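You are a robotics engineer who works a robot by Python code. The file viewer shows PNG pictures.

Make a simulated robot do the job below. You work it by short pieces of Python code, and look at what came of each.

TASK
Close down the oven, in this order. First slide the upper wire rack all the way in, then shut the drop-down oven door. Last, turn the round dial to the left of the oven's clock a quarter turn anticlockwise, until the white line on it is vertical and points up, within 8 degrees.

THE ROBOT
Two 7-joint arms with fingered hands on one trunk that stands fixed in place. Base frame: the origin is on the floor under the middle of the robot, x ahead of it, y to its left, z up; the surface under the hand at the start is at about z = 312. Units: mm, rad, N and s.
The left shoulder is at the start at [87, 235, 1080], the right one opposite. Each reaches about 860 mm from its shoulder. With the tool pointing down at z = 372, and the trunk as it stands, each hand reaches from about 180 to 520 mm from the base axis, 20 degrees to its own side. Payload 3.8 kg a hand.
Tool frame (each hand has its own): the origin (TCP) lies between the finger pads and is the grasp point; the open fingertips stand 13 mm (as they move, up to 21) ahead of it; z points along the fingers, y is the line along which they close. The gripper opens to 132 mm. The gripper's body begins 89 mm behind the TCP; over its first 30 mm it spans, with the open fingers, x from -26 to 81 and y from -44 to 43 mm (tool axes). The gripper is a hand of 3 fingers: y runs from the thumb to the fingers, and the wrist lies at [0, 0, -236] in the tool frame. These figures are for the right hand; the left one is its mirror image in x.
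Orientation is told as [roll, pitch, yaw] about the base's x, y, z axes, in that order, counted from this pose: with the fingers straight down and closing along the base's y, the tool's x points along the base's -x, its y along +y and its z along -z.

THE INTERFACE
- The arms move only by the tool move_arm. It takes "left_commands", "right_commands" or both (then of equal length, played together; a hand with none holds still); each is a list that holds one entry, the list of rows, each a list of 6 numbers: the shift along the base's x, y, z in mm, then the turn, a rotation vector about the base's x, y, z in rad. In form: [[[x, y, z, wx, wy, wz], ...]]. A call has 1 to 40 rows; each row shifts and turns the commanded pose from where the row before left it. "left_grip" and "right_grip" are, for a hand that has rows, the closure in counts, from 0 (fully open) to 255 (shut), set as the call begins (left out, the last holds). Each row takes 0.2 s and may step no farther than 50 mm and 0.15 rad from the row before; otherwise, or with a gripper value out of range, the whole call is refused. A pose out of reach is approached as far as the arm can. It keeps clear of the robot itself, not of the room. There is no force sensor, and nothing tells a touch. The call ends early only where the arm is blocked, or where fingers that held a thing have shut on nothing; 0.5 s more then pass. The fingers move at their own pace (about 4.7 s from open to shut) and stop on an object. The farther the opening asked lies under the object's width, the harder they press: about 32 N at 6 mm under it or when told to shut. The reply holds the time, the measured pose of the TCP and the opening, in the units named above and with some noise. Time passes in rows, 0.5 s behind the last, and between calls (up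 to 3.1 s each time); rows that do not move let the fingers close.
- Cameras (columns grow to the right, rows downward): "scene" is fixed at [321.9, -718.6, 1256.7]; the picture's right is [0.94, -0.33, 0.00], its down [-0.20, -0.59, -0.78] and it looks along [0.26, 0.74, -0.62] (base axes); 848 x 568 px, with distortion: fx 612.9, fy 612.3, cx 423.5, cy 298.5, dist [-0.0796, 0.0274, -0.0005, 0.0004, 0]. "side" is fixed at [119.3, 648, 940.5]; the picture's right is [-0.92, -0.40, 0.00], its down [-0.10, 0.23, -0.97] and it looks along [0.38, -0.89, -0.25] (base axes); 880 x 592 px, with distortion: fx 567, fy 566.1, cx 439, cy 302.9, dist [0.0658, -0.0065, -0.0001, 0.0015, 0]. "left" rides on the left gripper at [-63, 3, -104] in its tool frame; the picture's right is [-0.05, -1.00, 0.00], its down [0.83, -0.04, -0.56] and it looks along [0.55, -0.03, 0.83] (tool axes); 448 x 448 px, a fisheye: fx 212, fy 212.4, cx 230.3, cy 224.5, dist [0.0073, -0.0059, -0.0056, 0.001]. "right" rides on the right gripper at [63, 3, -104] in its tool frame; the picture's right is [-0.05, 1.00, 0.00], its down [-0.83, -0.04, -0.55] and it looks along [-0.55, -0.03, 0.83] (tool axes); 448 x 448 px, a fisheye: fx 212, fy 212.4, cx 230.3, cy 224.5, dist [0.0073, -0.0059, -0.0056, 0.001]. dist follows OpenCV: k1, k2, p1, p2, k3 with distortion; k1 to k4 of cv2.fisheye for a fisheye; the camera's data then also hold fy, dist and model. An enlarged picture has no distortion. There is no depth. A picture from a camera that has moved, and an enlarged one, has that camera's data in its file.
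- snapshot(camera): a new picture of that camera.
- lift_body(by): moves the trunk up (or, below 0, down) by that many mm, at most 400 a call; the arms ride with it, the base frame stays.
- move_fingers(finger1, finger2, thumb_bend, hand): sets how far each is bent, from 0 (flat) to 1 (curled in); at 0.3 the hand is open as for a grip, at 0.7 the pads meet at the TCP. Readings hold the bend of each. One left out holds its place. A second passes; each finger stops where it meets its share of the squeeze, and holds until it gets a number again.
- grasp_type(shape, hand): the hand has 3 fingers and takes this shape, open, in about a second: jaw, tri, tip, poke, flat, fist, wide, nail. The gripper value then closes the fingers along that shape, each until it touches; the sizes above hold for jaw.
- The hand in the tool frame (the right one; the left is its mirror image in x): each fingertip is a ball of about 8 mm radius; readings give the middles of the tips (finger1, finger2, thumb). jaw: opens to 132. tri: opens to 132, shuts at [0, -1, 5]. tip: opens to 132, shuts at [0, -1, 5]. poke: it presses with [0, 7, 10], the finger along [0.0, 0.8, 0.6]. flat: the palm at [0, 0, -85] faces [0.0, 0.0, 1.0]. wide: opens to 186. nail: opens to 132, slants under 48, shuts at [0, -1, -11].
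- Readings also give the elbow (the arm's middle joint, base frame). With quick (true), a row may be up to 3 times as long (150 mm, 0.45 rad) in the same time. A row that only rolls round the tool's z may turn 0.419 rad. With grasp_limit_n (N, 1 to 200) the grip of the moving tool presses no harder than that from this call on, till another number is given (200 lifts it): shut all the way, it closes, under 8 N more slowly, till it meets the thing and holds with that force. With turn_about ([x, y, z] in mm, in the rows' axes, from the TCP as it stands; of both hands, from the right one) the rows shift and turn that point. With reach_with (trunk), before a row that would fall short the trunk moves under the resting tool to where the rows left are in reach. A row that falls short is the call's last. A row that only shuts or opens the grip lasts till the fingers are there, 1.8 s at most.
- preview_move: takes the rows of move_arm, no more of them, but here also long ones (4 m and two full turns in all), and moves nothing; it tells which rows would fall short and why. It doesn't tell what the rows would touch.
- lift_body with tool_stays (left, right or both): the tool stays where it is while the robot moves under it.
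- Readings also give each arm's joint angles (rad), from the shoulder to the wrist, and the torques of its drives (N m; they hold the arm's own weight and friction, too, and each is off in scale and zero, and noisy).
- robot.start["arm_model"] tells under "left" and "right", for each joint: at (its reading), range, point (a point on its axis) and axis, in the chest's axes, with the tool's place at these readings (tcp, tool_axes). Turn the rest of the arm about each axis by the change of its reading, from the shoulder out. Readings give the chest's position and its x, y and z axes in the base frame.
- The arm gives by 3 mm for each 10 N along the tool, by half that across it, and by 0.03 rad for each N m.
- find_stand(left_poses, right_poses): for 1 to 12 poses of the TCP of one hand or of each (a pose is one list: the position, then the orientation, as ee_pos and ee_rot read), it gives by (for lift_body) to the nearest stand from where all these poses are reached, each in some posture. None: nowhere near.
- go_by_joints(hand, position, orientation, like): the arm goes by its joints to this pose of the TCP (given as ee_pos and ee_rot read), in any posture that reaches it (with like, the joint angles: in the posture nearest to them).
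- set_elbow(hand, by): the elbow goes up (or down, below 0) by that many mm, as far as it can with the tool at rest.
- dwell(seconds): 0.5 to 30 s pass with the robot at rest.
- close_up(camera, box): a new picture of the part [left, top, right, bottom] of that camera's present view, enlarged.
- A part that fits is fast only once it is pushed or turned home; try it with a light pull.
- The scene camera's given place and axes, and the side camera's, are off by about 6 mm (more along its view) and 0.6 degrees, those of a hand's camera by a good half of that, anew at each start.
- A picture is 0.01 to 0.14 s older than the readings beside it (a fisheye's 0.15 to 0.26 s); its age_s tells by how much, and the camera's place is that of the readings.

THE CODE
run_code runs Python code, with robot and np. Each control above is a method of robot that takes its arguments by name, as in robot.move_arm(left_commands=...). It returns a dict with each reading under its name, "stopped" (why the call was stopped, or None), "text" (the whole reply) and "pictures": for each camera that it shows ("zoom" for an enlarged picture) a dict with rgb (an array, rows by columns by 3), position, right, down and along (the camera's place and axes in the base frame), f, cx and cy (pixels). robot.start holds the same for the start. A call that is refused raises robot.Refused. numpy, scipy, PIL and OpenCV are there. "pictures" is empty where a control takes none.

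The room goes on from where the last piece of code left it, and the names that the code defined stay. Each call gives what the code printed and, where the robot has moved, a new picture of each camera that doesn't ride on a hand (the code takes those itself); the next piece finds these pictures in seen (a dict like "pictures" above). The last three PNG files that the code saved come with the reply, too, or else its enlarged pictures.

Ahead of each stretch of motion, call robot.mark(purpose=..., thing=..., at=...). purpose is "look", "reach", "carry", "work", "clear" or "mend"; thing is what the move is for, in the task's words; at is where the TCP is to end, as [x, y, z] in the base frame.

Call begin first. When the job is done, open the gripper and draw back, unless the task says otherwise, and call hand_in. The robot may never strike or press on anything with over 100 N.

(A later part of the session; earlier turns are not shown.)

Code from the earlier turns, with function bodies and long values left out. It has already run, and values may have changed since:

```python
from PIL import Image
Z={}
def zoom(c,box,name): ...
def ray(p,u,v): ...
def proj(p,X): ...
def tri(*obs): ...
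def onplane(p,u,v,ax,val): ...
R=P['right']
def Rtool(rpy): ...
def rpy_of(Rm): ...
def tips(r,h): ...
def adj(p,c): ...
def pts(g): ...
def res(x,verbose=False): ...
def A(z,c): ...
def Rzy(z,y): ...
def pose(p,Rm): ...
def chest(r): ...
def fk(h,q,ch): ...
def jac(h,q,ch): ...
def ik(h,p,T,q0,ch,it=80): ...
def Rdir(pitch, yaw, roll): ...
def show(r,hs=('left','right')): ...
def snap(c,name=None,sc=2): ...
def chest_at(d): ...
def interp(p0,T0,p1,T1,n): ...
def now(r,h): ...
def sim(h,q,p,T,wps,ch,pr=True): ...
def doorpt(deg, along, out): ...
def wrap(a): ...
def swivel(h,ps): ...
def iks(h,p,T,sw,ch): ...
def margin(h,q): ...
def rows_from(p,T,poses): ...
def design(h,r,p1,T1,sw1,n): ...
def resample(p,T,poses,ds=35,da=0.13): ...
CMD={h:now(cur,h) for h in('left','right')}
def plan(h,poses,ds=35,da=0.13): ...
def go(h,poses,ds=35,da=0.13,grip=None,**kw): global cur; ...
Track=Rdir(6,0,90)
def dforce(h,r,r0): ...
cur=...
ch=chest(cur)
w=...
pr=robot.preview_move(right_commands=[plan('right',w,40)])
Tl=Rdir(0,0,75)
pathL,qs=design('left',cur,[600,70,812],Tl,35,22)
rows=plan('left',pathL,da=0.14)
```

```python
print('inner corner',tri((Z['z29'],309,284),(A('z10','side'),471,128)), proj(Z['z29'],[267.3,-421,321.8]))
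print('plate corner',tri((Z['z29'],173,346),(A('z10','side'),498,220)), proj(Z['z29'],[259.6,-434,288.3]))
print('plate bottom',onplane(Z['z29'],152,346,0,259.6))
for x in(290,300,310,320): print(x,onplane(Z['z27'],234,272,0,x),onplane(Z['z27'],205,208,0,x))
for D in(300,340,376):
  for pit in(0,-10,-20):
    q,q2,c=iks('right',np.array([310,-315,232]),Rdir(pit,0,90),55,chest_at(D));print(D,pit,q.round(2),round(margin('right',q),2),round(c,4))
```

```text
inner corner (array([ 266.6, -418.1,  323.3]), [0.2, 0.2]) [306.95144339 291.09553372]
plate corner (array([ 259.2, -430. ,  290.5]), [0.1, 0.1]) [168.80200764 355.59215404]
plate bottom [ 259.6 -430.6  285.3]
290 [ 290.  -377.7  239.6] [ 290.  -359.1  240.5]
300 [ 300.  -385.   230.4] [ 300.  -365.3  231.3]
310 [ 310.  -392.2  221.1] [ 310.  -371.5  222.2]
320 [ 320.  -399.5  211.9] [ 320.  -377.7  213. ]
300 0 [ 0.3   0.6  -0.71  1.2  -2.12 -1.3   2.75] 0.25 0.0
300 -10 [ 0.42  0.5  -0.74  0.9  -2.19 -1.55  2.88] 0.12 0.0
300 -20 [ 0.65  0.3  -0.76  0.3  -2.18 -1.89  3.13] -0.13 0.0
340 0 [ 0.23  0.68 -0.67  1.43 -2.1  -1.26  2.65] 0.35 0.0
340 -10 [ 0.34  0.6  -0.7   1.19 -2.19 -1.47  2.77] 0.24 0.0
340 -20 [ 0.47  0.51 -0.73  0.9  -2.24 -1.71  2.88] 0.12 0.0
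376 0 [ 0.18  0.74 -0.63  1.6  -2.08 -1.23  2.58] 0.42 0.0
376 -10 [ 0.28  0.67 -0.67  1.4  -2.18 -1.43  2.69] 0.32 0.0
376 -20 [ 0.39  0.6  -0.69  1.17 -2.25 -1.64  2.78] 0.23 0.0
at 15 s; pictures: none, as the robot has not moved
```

```python
robot.mark(purpose='reach',thing='oven door',at=[218,-314,240])
cur=robot.lift_body(by=-155);show(cur)
CMD={h:now(cur,h) for h in('left','right')}
snap('right','r5');snap('left','l5');
```

```text
t 17.8 stopped None
left [426.4, 105.1, 644.9] [-0.002, 0.0, 0.0] w 132.2 
 q [2.164, 1.0, -0.719, 2.264, -1.251, 2.009, 0.239] 
 tau [13.54, 3.57, 6.15, -0.95, 0.19, -0.22, -0.07] elbow [462.7, 371.1, 748.5] 
 tips [[-12.0, 73.9, 5.4], [12.2, 73.7, 4.6], [0.2, -74.8, 3.2]] [0.3, 0.3, 0.3]
right [214.9, -314.2, 241.6] [1.534, -0.003, -1.567] w 45.8 
 q [0.124, 0.721, -0.925, 1.372, -2.053, -1.522, 2.637] 
 tau [-8.18, 3.95, -0.27, 2.29, -0.42, -0.69, 0.15] elbow [-12.3, -442.3, 524.1] 
 tips [[11.8, 32.4, 6.3], [-11.8, 32.1, 6.4], [0.1, -32.0, 3.9]] [0.56, 0.56, 0.56]
chest [121.4, 0.3, 753.4] [0.6853, 0.0, -0.7282] [-56.0, 425.0]
at 18 s; pictures: scene, side, r5.png, l5.png
```

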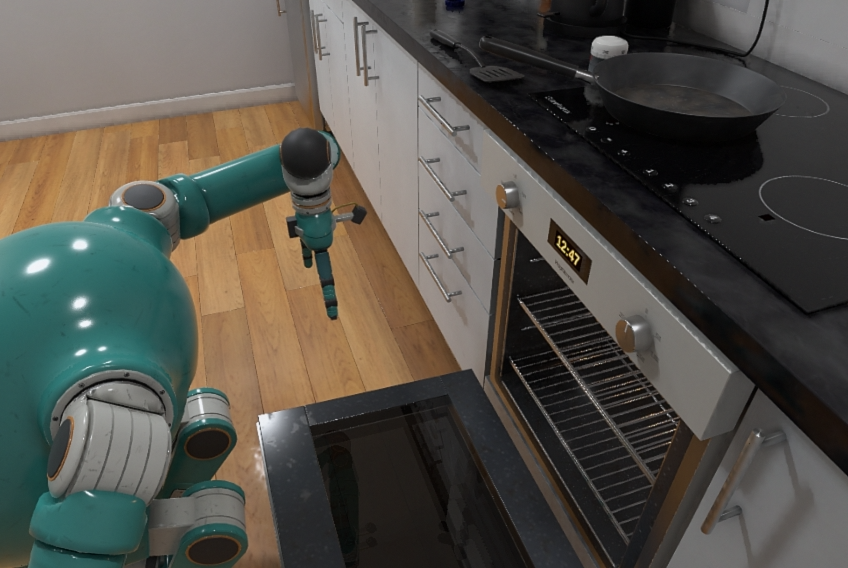

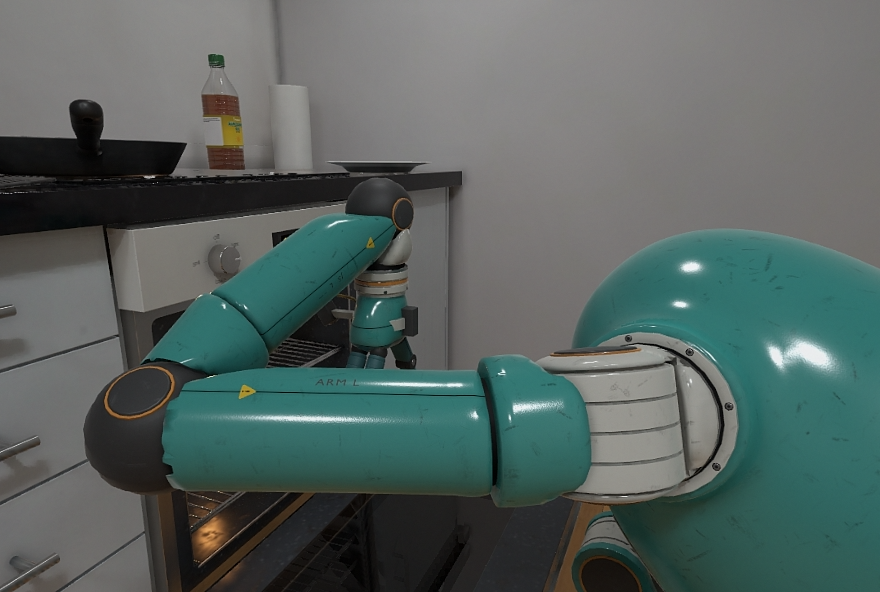

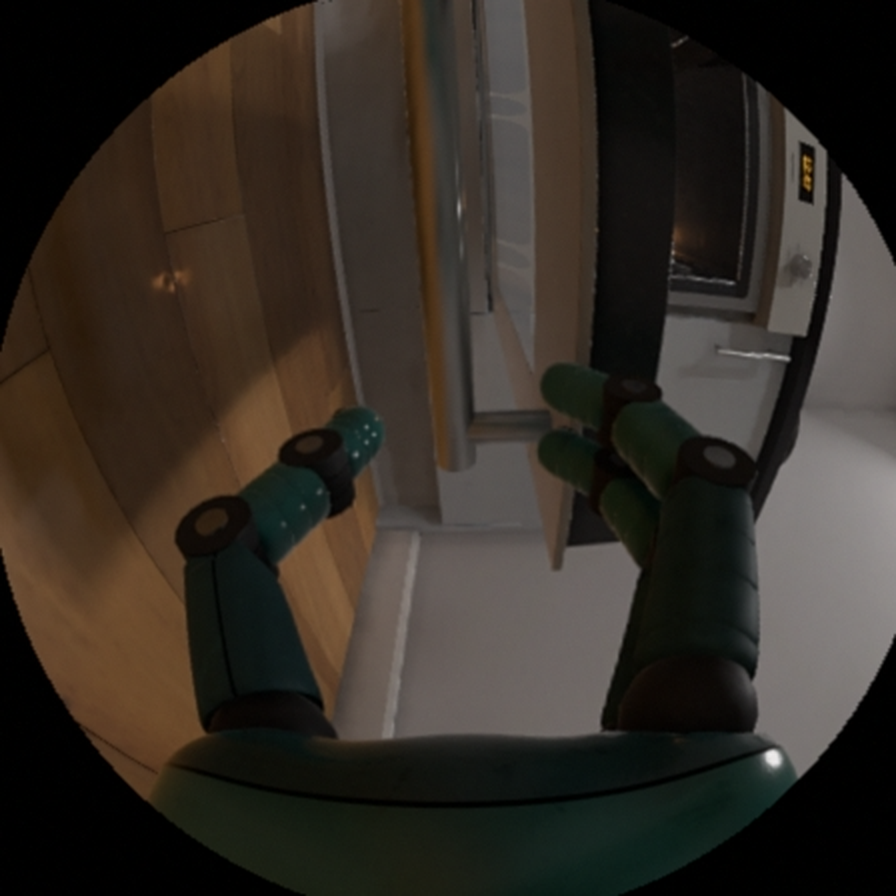

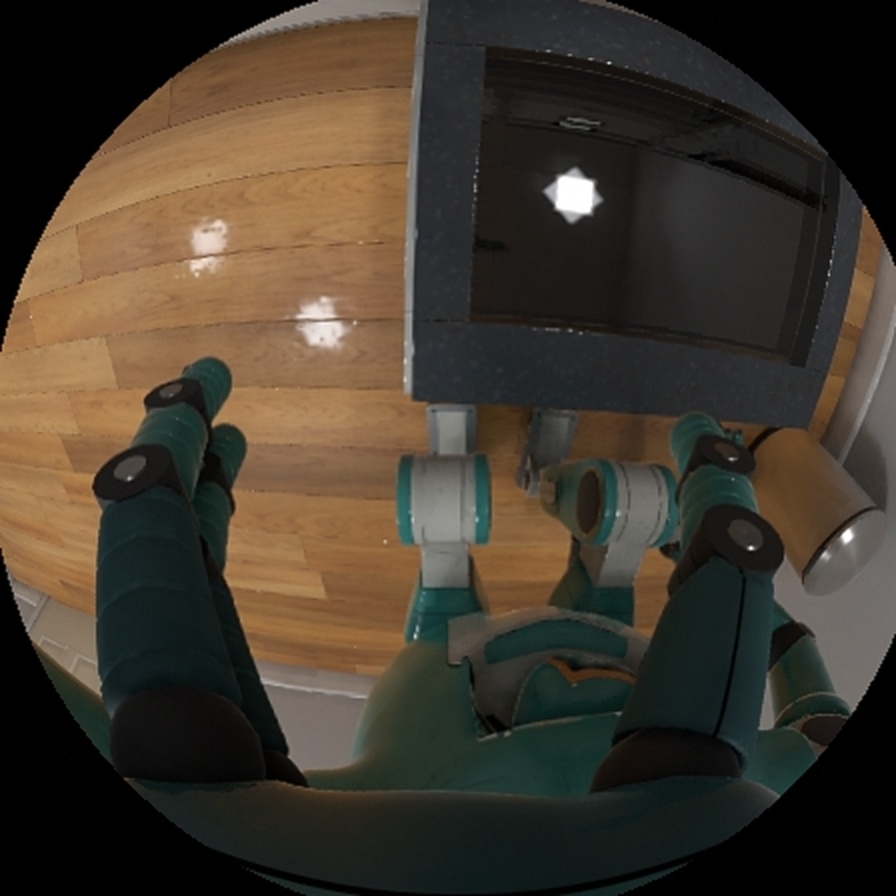

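```python
zoom('right',[205,190,315,300],'z30')
zoom('right',[200,80,310,190],'z31')
for n in('z30','z31'): Image.fromarray(Z[n]['rgb']).resize((896,896),Image.LANCZOS).save(n+'.png')
```

```text
z30 (448, 448, 3) {'position': array([ 111.1, -252.7,  247.6]), 'right': array([ 0.0395, -0.0494,  0.998 ]), 'down': array([-0.5537, -0.8325, -0.0193]), 'along': array([ 0.8318, -0.5518, -0.0602]), 'f': 790.2, 'cx': 98.7, 'cy': 136.9, 'age_s': 0.225}
z31 (448, 448, 3) {'position': array([ 111.1, -252.7,  247.6]), 'right': array([ 0.0395, -0.0494,  0.998 ]), 'down': array([-0.5537, -0.8325, -0.0193]), 'along': array([ 0.8318, -0.5518, -0.0602]), 'f': 644.5, 'cx': 125.9, 'cy': 553.8, 'age_s': 0.225}
at 18 s; pictures: z30.png, z31.png
```

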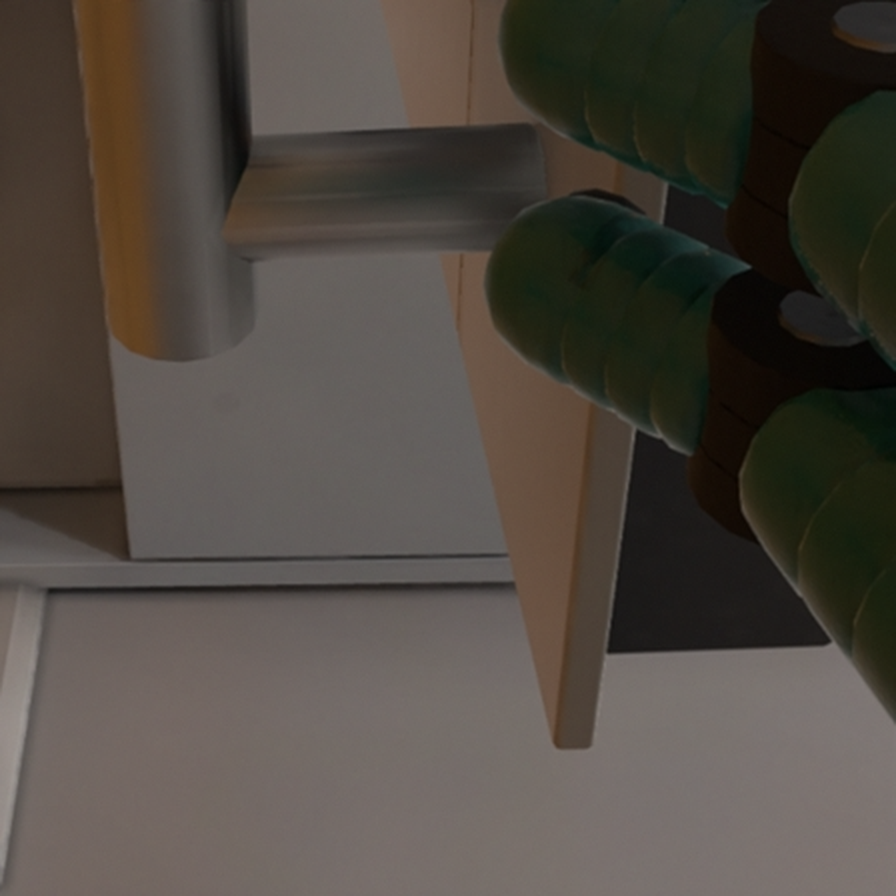

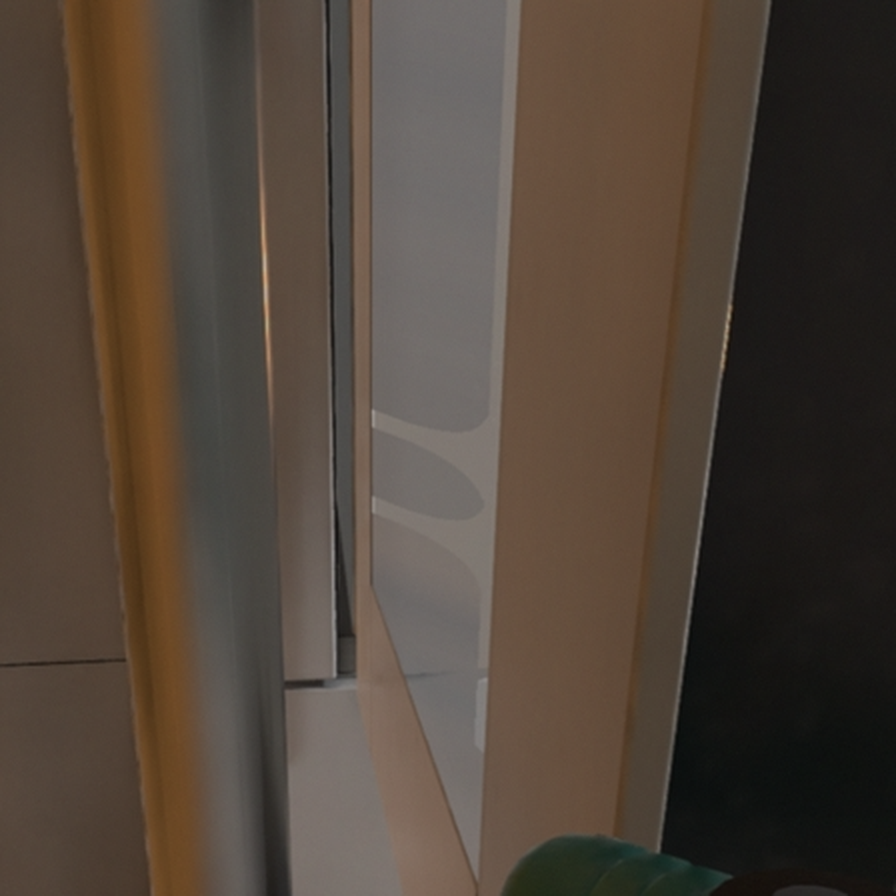

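```python
def line2(z,u,v):
    o,d=ray(Z[z],u,v);n=np.array([-d[2],d[0]]);n/=np.linalg.norm(n);return n,n@o[[0,2]]
Aa=[];bb=[]
for z,u,v,sg in[('z30',46,90,1),('z30',124,30,-1),('z31',48,180,1),('z31',136,180,-1),('z27',110,150,1),('z27',200,95,-1)]:
    n,c=line2(z,u,v);Aa.append([n[0],n[1],-sg]);bb.append(c)
so=np.linalg.lstsq(np.array(Aa),np.array(bb),rcond=None);print('bar x,z,r',so[0],so[1])
print('end',tri((Z['z30'],91,160),(Z['z27'],234,270)))
print('post',tri((Z['z30'],113,118),(Z['z27'],208,222)))
print('plate bottom corner',tri((Z['z30'],278,374),(Z['z29'],152,346)),'top',tri((Z['z30'],296,373.5),(Z['z29'],173,346)))
print('post base',onplane(Z['z30'],270,93,0,so[0][0]+1.5))
```

```text
bar x,z,r [298.68873877 231.21563627  10.80032787] [0.66097053]
end (array([ 298.8, -384.3,  231.4]), [0.7, 0.7])
post (array([ 290.2, -364.4,  238.8]), [1.0, 1.0])
plate bottom corner (array([ 261.8, -433.8,  283.4]), [0.3, 0.3]) top (array([ 261.9, -433.8,  288.4]), [0.2, 0.2])
post base [ 300.2 -364.8  281.7]
at 18 s; pictures: none, as the robot has not moved
```

```python
camT=dict(position=[63,3,-104],right=[-.05,.9987,0],down=[-.83,-.042,-.556],along=[-.555,-.029,.831],f=212.,fy=212.4,cx=230.3,cy=224.5,dist=R['dist'],model='fisheye')
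for nm,pts_ in dict(w132=[(720,394,23),(746,465,23),(207,454,13),(199,526,13)],w46=[(632,385,23),(718,456,23),(311,442,13),(210,520,13)],w3=[(558,384,23),(655,446,23),(362,440,13),(251,510,13)],w0=[(531,384,23),(631,445,23),(386,440,13),(271,505,13)]).items():
    print(nm,[onplane(camT,u/2,v/2,0,x)[1:] for u,v,x in pts_])
print('tip',onplane(camT,565/2,387/2,0,12),onplane(camT,357/2,432/2,0,0),onplane(camT,560/2,451/2,0,-12))
# from the side view at the rack
Tq=Rtool([1.466,0.004,-1.574]);pq=np.array([593.7,-140.2,537.6])
for u,v,x in[(138,287,12),(171,226,23),(286,173,23),(510,210,12),(180,342,0),(241,417,13),(360,517,13),(526,290,0),(254,173,23),(141,226,23)]:
    print((Tq.T@(onplane(A('z23','side'),u,v,1,-140.2+x)-pq)).round(1))
```

```text
w132 [array([ 61.4, -25.6]), array([ 51.4, -53. ]), array([-63.6, -26.6]), array([-51.3, -52.6])]
w46 [array([ 39.8, -21. ]), array([ 46.8, -49.8]), array([-34.9, -23.5]), array([-49.4, -50.7])]
w3 [array([ 22.5, -19.9]), array([ 35.3, -45.7]), array([-22.2, -23.8]), array([-40.8, -47.6])]
w0 [array([ 16.5, -19.5]), array([ 30.8, -45.1]), array([-16.5, -24.2]), array([-36.8, -46. ])]
tip [12.  29.5  1.2] [  0.  -31.2   1.7] [-12.   30.5   4.8]
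[12.   5.5  7.7]
[ 23.1  24.9 -10. ]
[ 23.1  38.7 -40. ]
[ 11.9  29.3 -86.2]
[ -0.  -12.1   6.7]
[ 12.9 -22.5 -15.1]
[ 12.7 -43.2 -41.9]
[ -0.2   6.5 -81.2]
[ 23.1  38.2 -32.3]
[23.1 24.4 -2.4]
at 18 s; pictures: none, as the robot has not moved
```

```python
Tg=Rdir(-12,0,90)
w=[([240,-313,229],Rdir(-9,0,90)),([262,-312,228],Tg),([300,-312,228],Tg),([325,-312,230],Tg)]
pr=robot.preview_move(right_commands=[plan('right',w,16,0.07)]);print(pr['text'])
if 'every row is in reach' in pr:
    robot.mark(purpose='reach',thing='oven door',at=[325,-312,230])
    go('right',w,ds=16,da=0.07,grip=176)
    snap('right','r6')
```

```text
every row is in reach
right fingertips at the last pose, as now bent (base frame): [[324.0, -301.0, 261.0], [324.0, -325.0, 260.0], [335.0, -313.0, 197.0]]
t 20.0 stopped None
right [323.3, -312.3, 229.7] [1.778, 0.002, -1.568] w 40.0 
 q [0.4, 0.614, -0.878, 1.094, -2.077, -1.6, 2.759] 
 tau [-4.59, 4.78, 1.33, 2.25, -0.25, -0.65, 0.07] elbow [59.4, -399.7, 467.4] 
 tips [[11.9, 28.1, 5.8], [-12.0, 28.1, 6.1], [-0.1, -30.3, 3.9]] [0.58, 0.58, 0.57]
chest [121.4, 0.3, 753.4] [0.6854, 0.0, -0.7282] [-56.0, 425.0]
err [-1.7 -0.3 -0.3] [0.002 0.002 0.003]
at 20 s; pictures: scene, side, r6.png
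```

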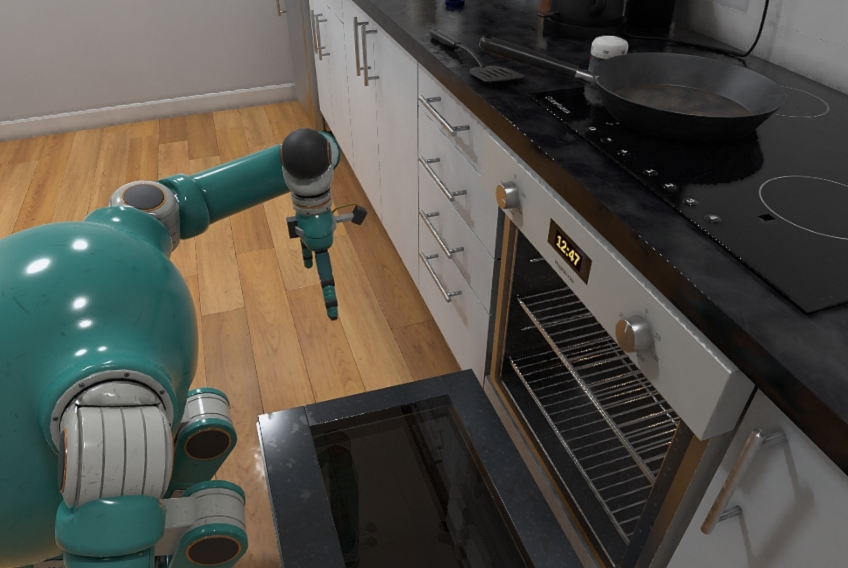

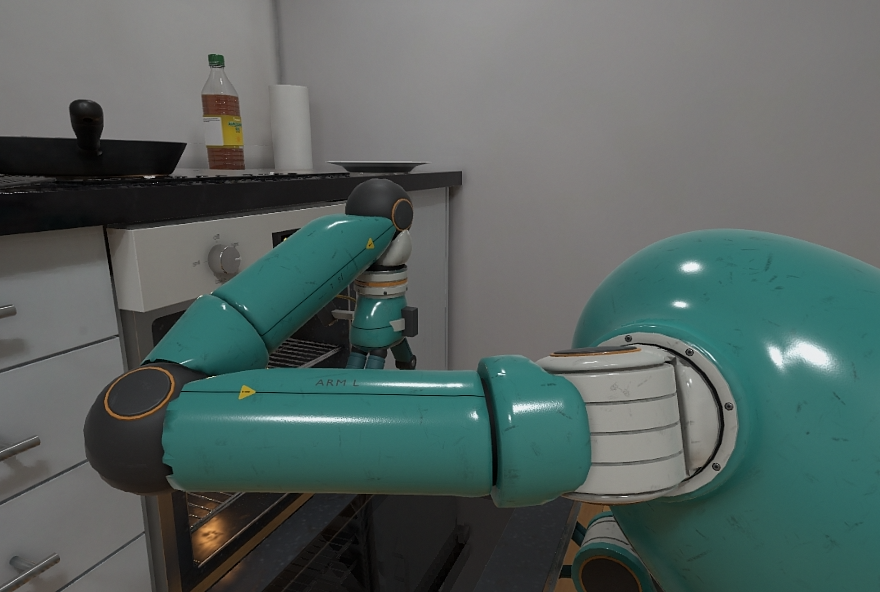

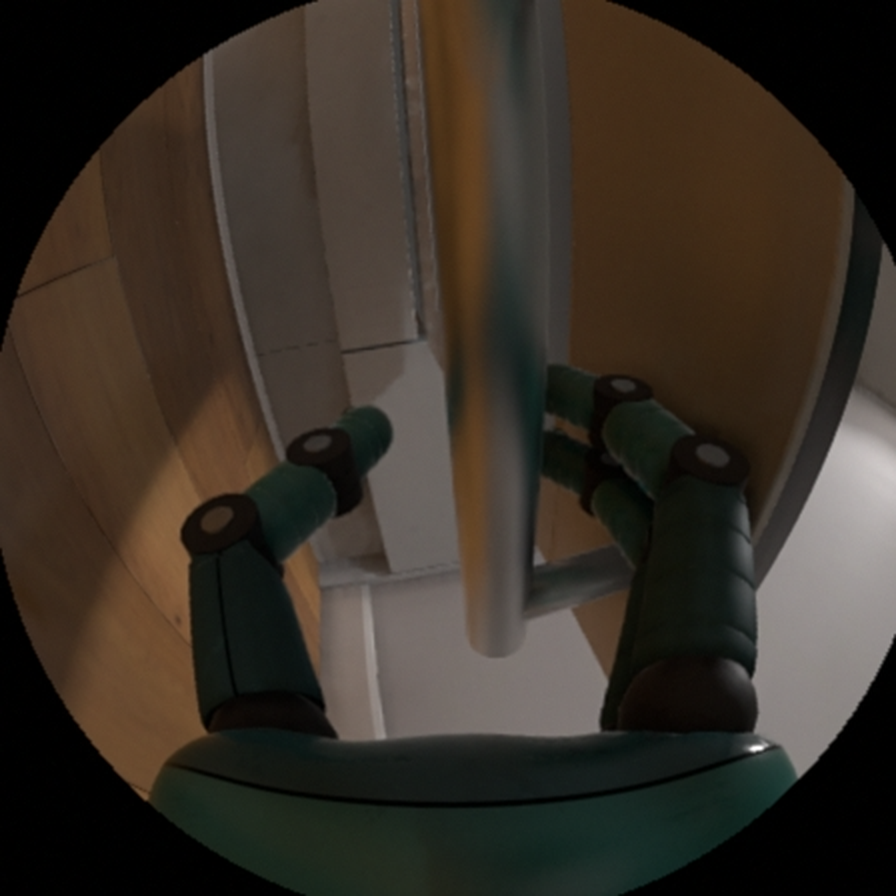

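```python
base=cur
robot.mark(purpose='work',thing='oven door',at=[714,-312,708])
ps_=[([326,-312,z],Tg) for z in (231,232,233,234,235,236,238,242,248,256,264)]
cur=robot.move_arm(right_commands=[rows_from(*CMD['right'],ps_)],right_grip=243);CMD['right']=(np.array(ps_[-1][0],float),Tg)
show(cur,('right',));print(dforce('right',cur,base))
snap('right','r7');
```

```text
t 22.7 stopped None
right [327.3, -313.0, 259.8] [1.791, 0.0, -1.57] w 6.3 
 q [0.342, 0.695, -0.862, 1.283, -2.073, -1.567, 2.677] 
 tau [-3.85, 4.95, 2.91, 4.62, -1.33, -2.86, 0.11] elbow [49.5, -425.3, 481.6] 
 tips [[11.5, 9.3, 4.1], [-11.9, 9.6, 3.5], [-0.1, -12.1, 4.1]] [0.7, 0.7, 0.68]
chest [121.7, -0.0, 753.3] [0.685, 0.0003, -0.7285] [-56.0, 425.0]
[-1.50428021  0.20237297 10.76452107]
at 23 s; pictures: scene, side, r7.png
```

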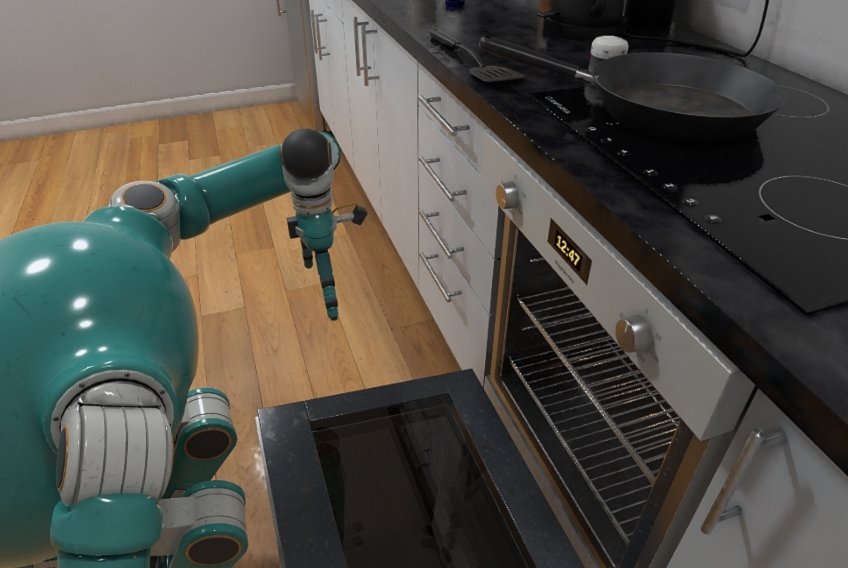

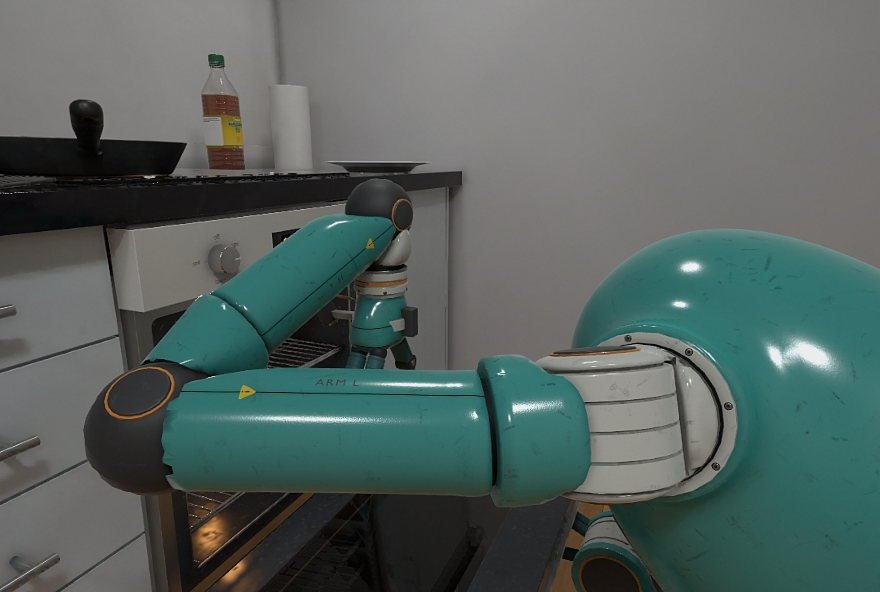

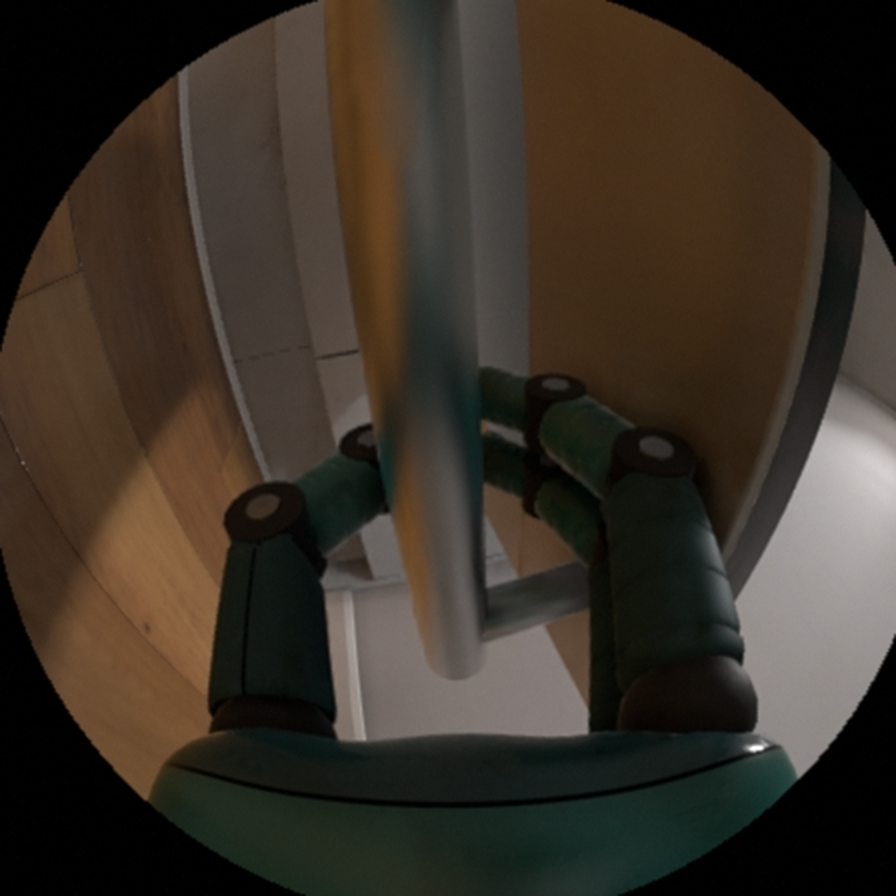

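```python
cur=robot.lift_body(by=120);show(cur)
CMD={h:now(cur,h) for h in('left','right')}
snap('right','r8');zoom('scene',[215,330,335,430],'z32');
```

```text
t 24.7 stopped None
left [427.3, 104.6, 762.5] [0.002, 0.003, -0.002] w 132.2 
 q [1.997, 0.974, -0.733, 2.154, -1.358, 2.009, 0.087] 
 tau [14.94, 5.13, 7.24, 0.17, 0.32, -0.02, 0.0] elbow [418.6, 372.7, 868.6] 
 tips [[-12.0, 73.9, 5.4], [12.2, 73.7, 4.6], [0.2, -74.8, 3.2]] [0.3, 0.3, 0.3]
right [328.7, -313.8, 380.6] [1.793, 0.004, -1.57] w 7.3 
 q [0.353, 0.682, -0.948, 1.216, -1.993, -1.557, 2.69] 
 tau [-4.06, 6.45, 2.15, 5.18, -1.73, -3.77, 0.11] elbow [45.7, -418.4, 601.4] 
 tips [[12.0, 10.3, 4.7], [-12.3, 11.3, 4.9], [-0.4, -14.4, 4.8]] [0.68, 0.68, 0.67]
chest [82.9, 0.2, 881.6] [0.7689, 0.0003, -0.6393] [-176.0, 305.0]
z32 (572, 848, 3) {'position': array([ 321.9, -718.6, 1256.7]), 'right': array([ 0.9449, -0.3274,  0.    ]), 'down': array([-0.2037, -0.5878, -0.783 ]), 'along': array([ 0.2563,  0.7398, -0.6221]), 'f': 3440.3, 'cx': 1265.7, 'cy': -177.3, 'age_s': 0.034}
at 25 s; pictures: scene, side, r8.png, z32.png
```

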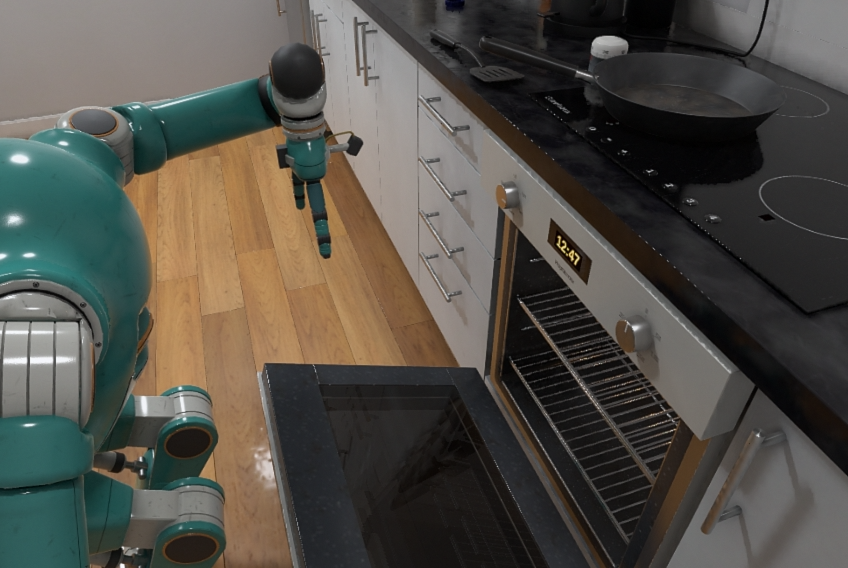

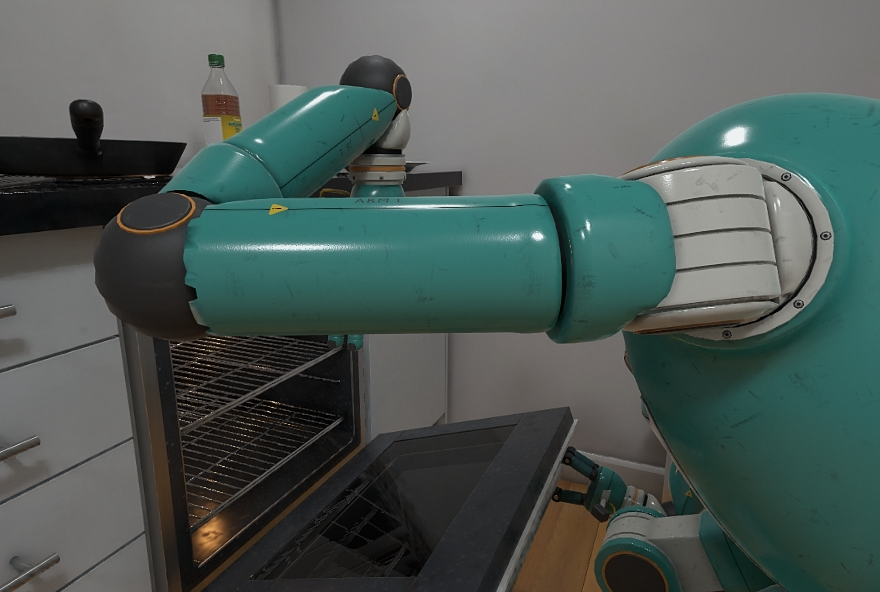

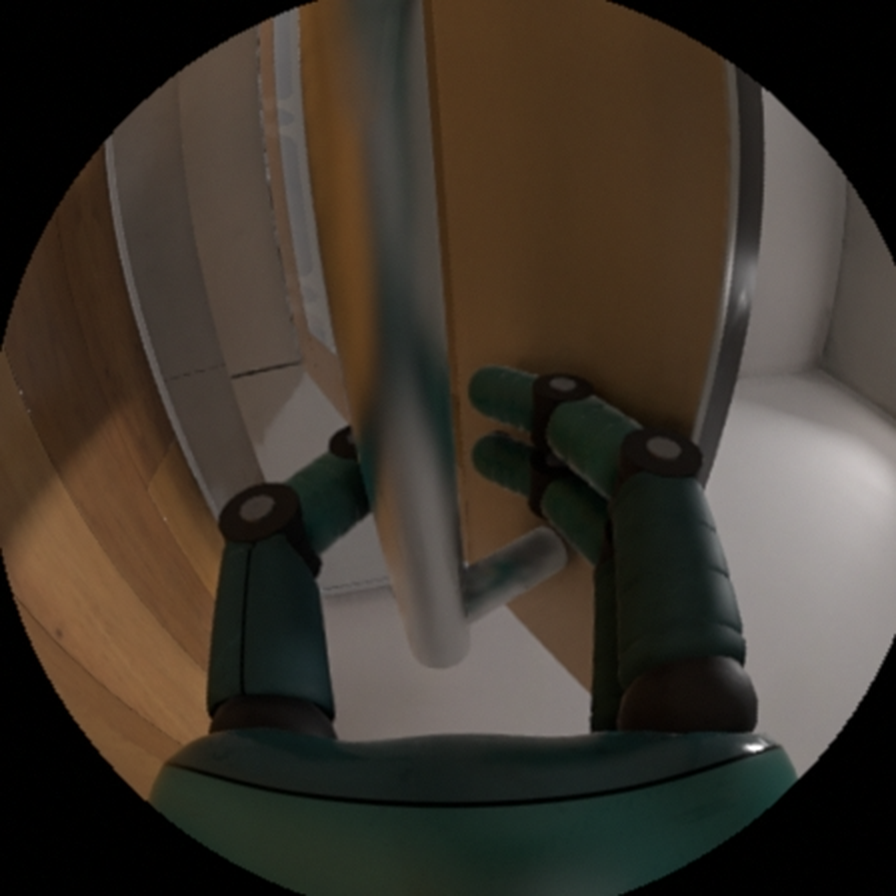

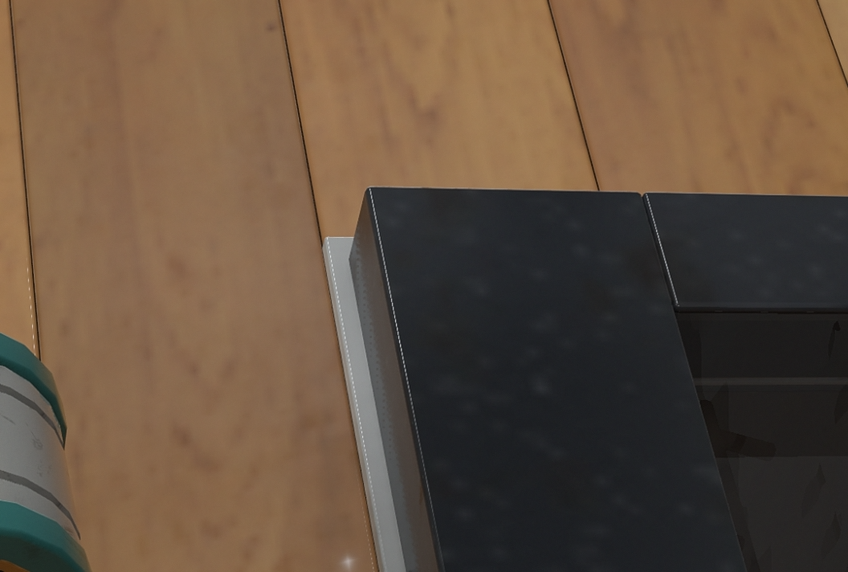

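```python
H=np.array([734.5,273.4])
c0=onplane(A('z13','scene'),306,148,1,149)[[0,2]];c1=onplane(A('z32','scene'),368,187,1,149)[[0,2]]
def pol(c):v=np.array(c)-H;return np.linalg.norm(v),np.degrees(np.arctan2(-v[0],v[1]))
print(c0,c1,pol(c0),pol(c1))
dg=88+pol(c1)[1]-pol(c0)[1];bx,bz=doorpt(dg,434.1,57.4);p,T=now(cur,'right')
print('door',dg,'bar',bx,bz,'in tool',T.T@(np.array([bx,p[1],bz])-p))
print('bar end seen',onplane(Z['r8'],441/2,647/2,1,-384.3),'check',onplane(Z['r6'],497/2,638/2,1,-384.3))
def arcpose(d):
    t=np.clip((dg-d)/dg,0,1)
    pit=-12+12*t**1.5
    T=Rdir(pit,0,90);bx,bz=doorpt(d,434.1,57.4)
    bt=np.array([0,np.interp(d,[0,20,dg],[-3,-6,-7]),np.interp(d,[0,30,55,dg],[-36,-34,-29,-24])])
    return np.array([bx,-313,bz])-T@bt,T
w=[arcpose(d) for d in np.linspace(dg-3,0,24)]
for pp,TT in w[::3]:print(pp.round(1))
print(robot.preview_move(right_commands=[rows_from(*CMD['right'],w)])['text'])
```

```text
[267.4 322. ] [304.  458.5] (np.float64(469.6215178204679), np.float64(84.05996274769936)) (np.float64(468.60672210287385), np.float64(66.73398005268857))
door 70.6740173049892 bar 305.86502189882685 362.8965113745044 in tool [ -0.05262981 -12.23580363 -26.17502768]
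bar end seen [ 304.4 -384.3  362. ] check [ 299.4 -384.3  231.5]
[ 334.1 -313.   397.1]
[ 359.2 -313.   460.9]
[ 393.4 -313.   520.1]
[ 435.8 -313.   573.4]
[ 486.1 -313.   619.7]
[ 542.2 -313.   657.8]
[ 603.4 -313.   686.1]
[ 668.4 -313.   704.1]
every row is in reach
right fingertips at the last pose, as now bent (base frame): [[715.0, -300.0, 723.0], [715.0, -324.0, 723.0], [715.0, -312.0, 697.0]]
at 25 s; pictures: scene, side
```

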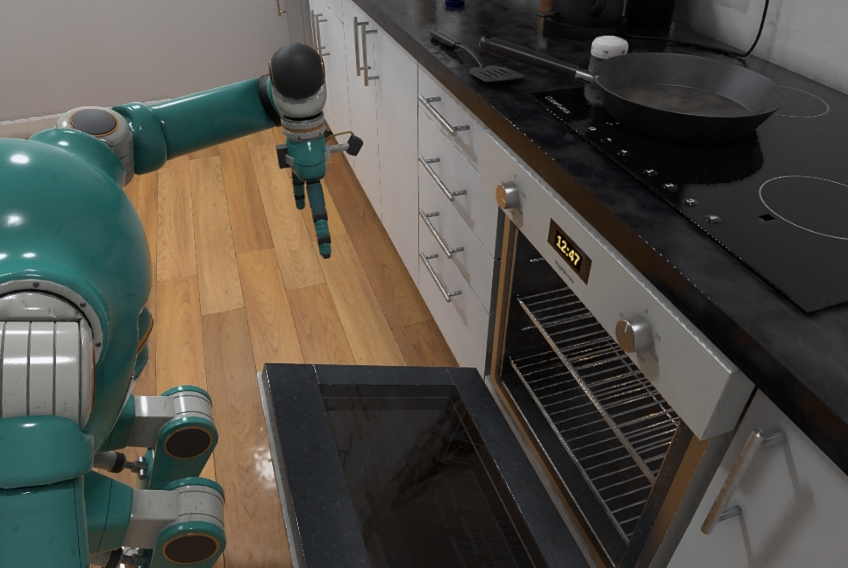

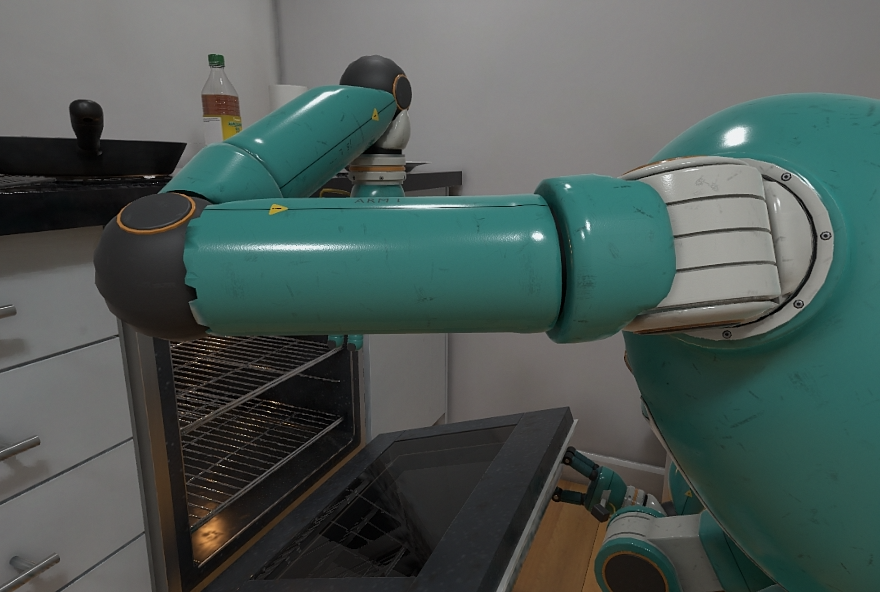

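```python
def arcpose(d):
    t=np.clip((dg-d)/dg,0,1)
    T=Rdir(-12.6+12.6*t**1.5,0,90);bx,bz=doorpt(d,434.1,57.4)
    bt=np.array([0,np.interp(d,[0,20,dg],[0,-5,-12]),np.interp(d,[0,30,55,dg],[-33,-31,-29,-26.5])])
    return np.array([bx,-313,bz])-T@bt,T
ds_=[dg-1.5]+list(np.linspace(dg-4,12,18))+[9.5,7.5,6,5]
w=[arcpose(d) for d in ds_]
robot.mark(purpose='work',thing='oven door',at=[711,-313,708])
cur=robot.move_arm(right_commands=[rows_from(*CMD['right'],w)]);CMD['right']=w[-1]
show(cur,('right',));print(w[-1][0])
snap('right','r9');zoom('scene',[480,250,780,560],'z33');
```

```text
t 29.9 stopped None
right [670.1, -311.8, 705.5] [1.587, 0.003, -1.571] w 6.5 
 q [0.874, 1.299, -0.511, 2.077, -0.583, -0.89, 1.744] 
 tau [9.25, 9.81, 8.46, 4.11, -1.03, -0.07, 0.08] elbow [227.5, -521.7, 746.5] 
 tips [[12.0, 10.3, 4.7], [-12.3, 11.3, 4.9], [-1.0, -14.7, 5.2]] [0.68, 0.68, 0.68]
chest [82.4, -0.2, 881.0] [0.7698, 0.0001, -0.6383] [-176.0, 305.0]
[ 672.11355668 -313.          702.84368772]
z33 (572, 848, 3) {'position': array([ 321.9, -718.6, 1256.7]), 'right': array([ 0.9449, -0.3274,  0.    ]), 'down': array([-0.2037, -0.5878, -0.783 ]), 'along': array([ 0.2563,  0.7398, -0.6221]), 'f': 1090.3, 'cx': 44.8, 'cy': 88.3, 'age_s': 0.023}
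at 30 s; pictures: scene, side, r9.png, z33.png
```

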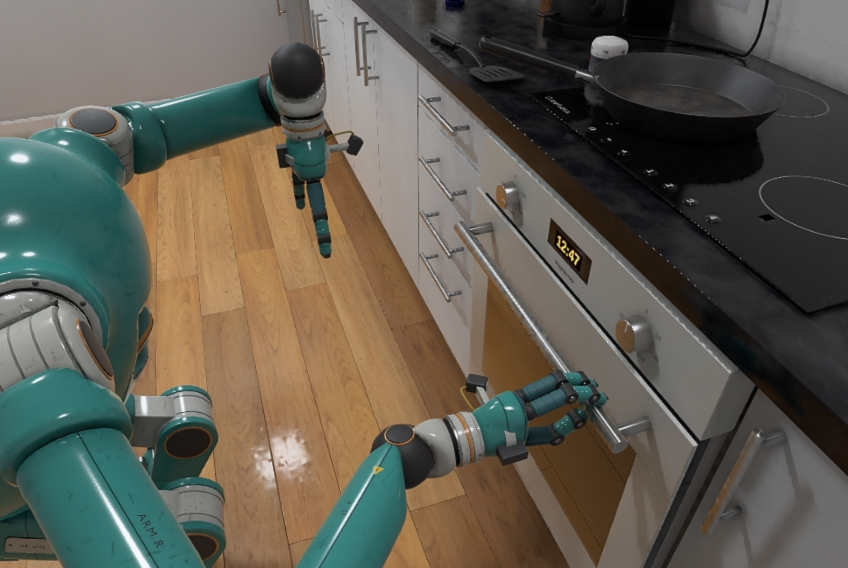

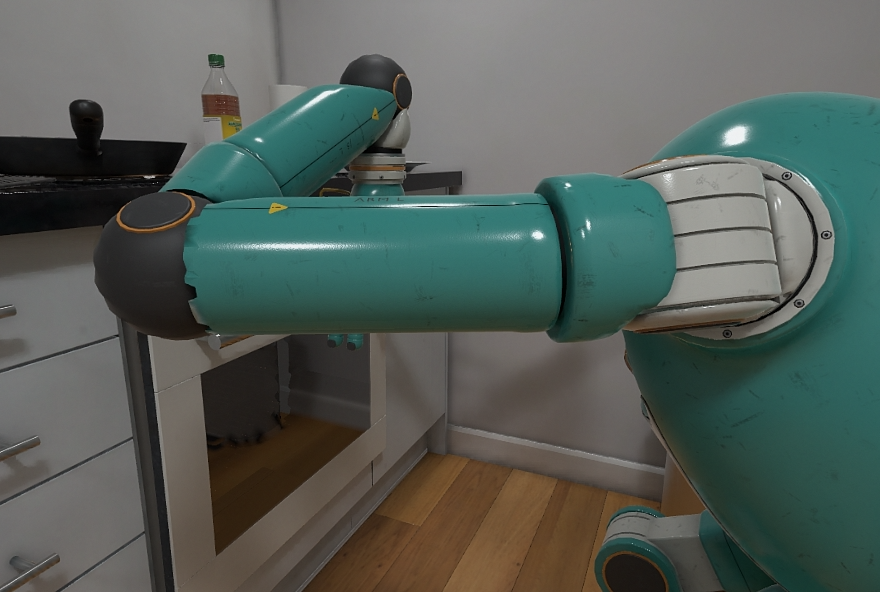

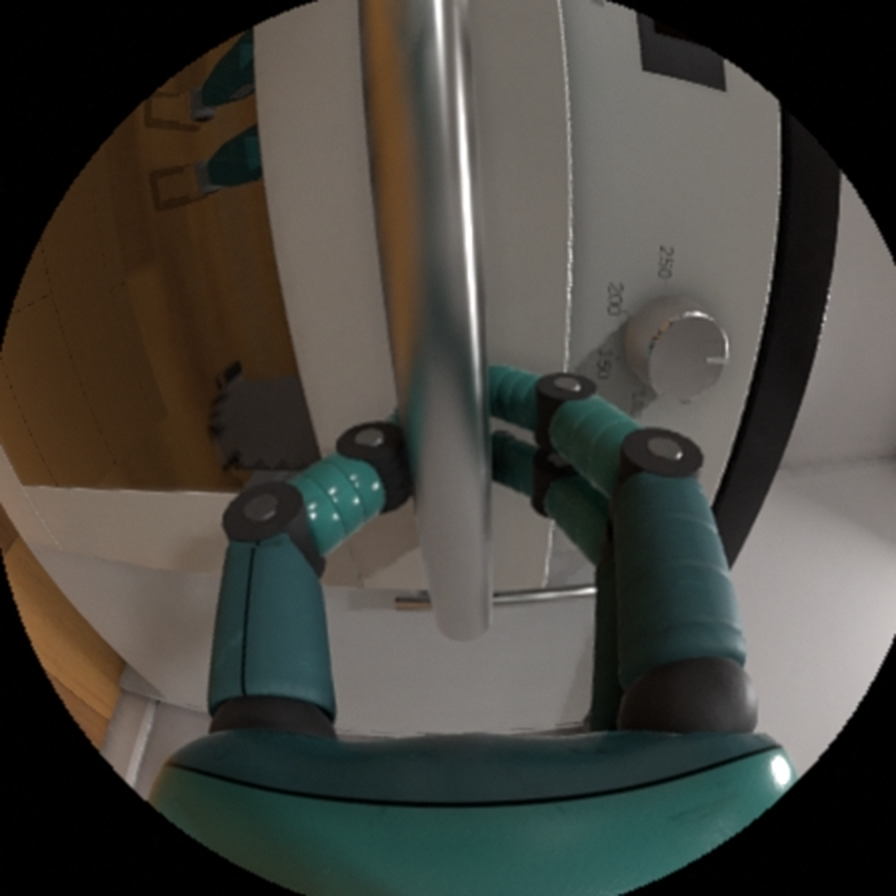

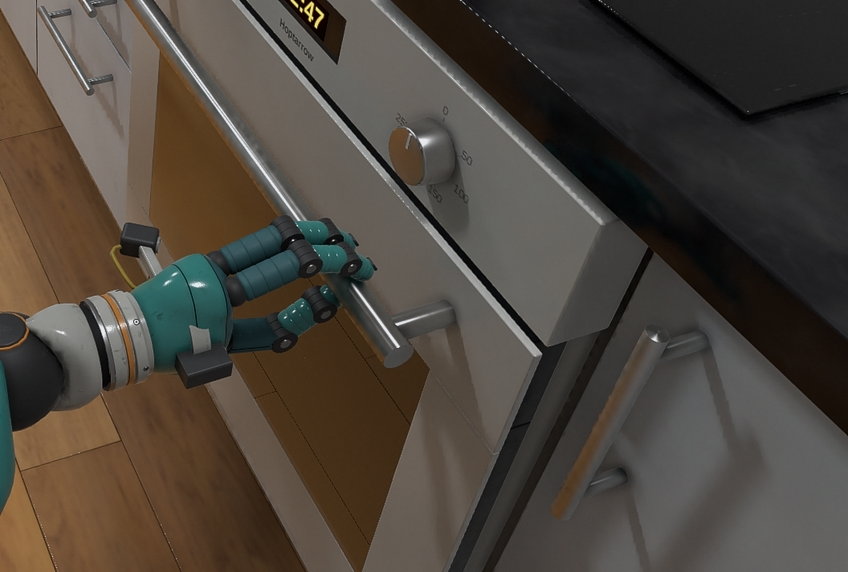

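```python
print('bar',onplane(Z['r9'],463/2,620/2,1,-384.3),onplane(A('z33','scene'),400,356,1,-384.3),'corner',onplane(A('z33','scene'),537,356,1,-434))
base=cur
T0=Rdir(-1,0,90)
w=[([x,-313,z],T0) for x,z in((678,703.5),(684,704.3),(689,705),(694,705.3),(700,705.5),(706,705.5))]
cur=robot.move_arm(right_commands=[rows_from(*CMD['right'],w)]);CMD['right']=(np.array(w[-1][0],float),T0)
show(cur,('right',));print(dforce('right',cur,base))
snap('right','r10');zoom('scene',[650,340,790,460],'z34');zoom('scene',[540,340,720,480],'z35');
```

```text
bar [ 658.1 -384.3  700.9] [ 671.9 -384.3  704.9] corner [ 722.5 -434.   744.6]
t 31.7 stopped None
right [703.5, -313.2, 705.8] [1.58, -0.002, -1.571] w 4.0 
 q [0.972, 1.251, -0.531, 1.969, -0.532, -0.827, 1.689] 
 tau [9.67, 10.88, 8.79, 3.61, -0.78, -0.02, 0.15] elbow [247.7, -510.3, 742.7] 
 tips [[11.9, 10.3, 5.1], [-12.3, 11.3, 4.9], [0.0, -7.8, 2.4]] [0.68, 0.68, 0.71]
chest [82.3, -0.2, 881.1] [0.7699, 0.0001, -0.6381] [-176.0, 305.0]
[ 0.76240166 -1.24842895  0.6365715 ]
z34 (572, 848, 3) {'position': array([ 321.9, -718.6, 1256.7]), 'right': array([ 0.9449, -0.3274,  0.    ]), 'down': array([-0.2037, -0.5878, -0.783 ]), 'along': array([ 0.2563,  0.7398, -0.6221]), 'f': 2807.5, 'cx': -965.6, 'cy': -192.7, 'age_s': 0.052}
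z35 (572, 848, 3) {'position': array([ 321.9, -718.6, 1256.7]), 'right': array([ 0.9449, -0.3274,  0.    ]), 'down': array([-0.2037, -0.5878, -0.783 ]), 'along': array([ 0.2563,  0.7398, -0.6221]), 'f': 2424.8, 'cx': -408.0, 'cy': -165.0, 'age_s': 0.052}
at 32 s; pictures: scene, side, r10.png, z34.png, z35.png
```

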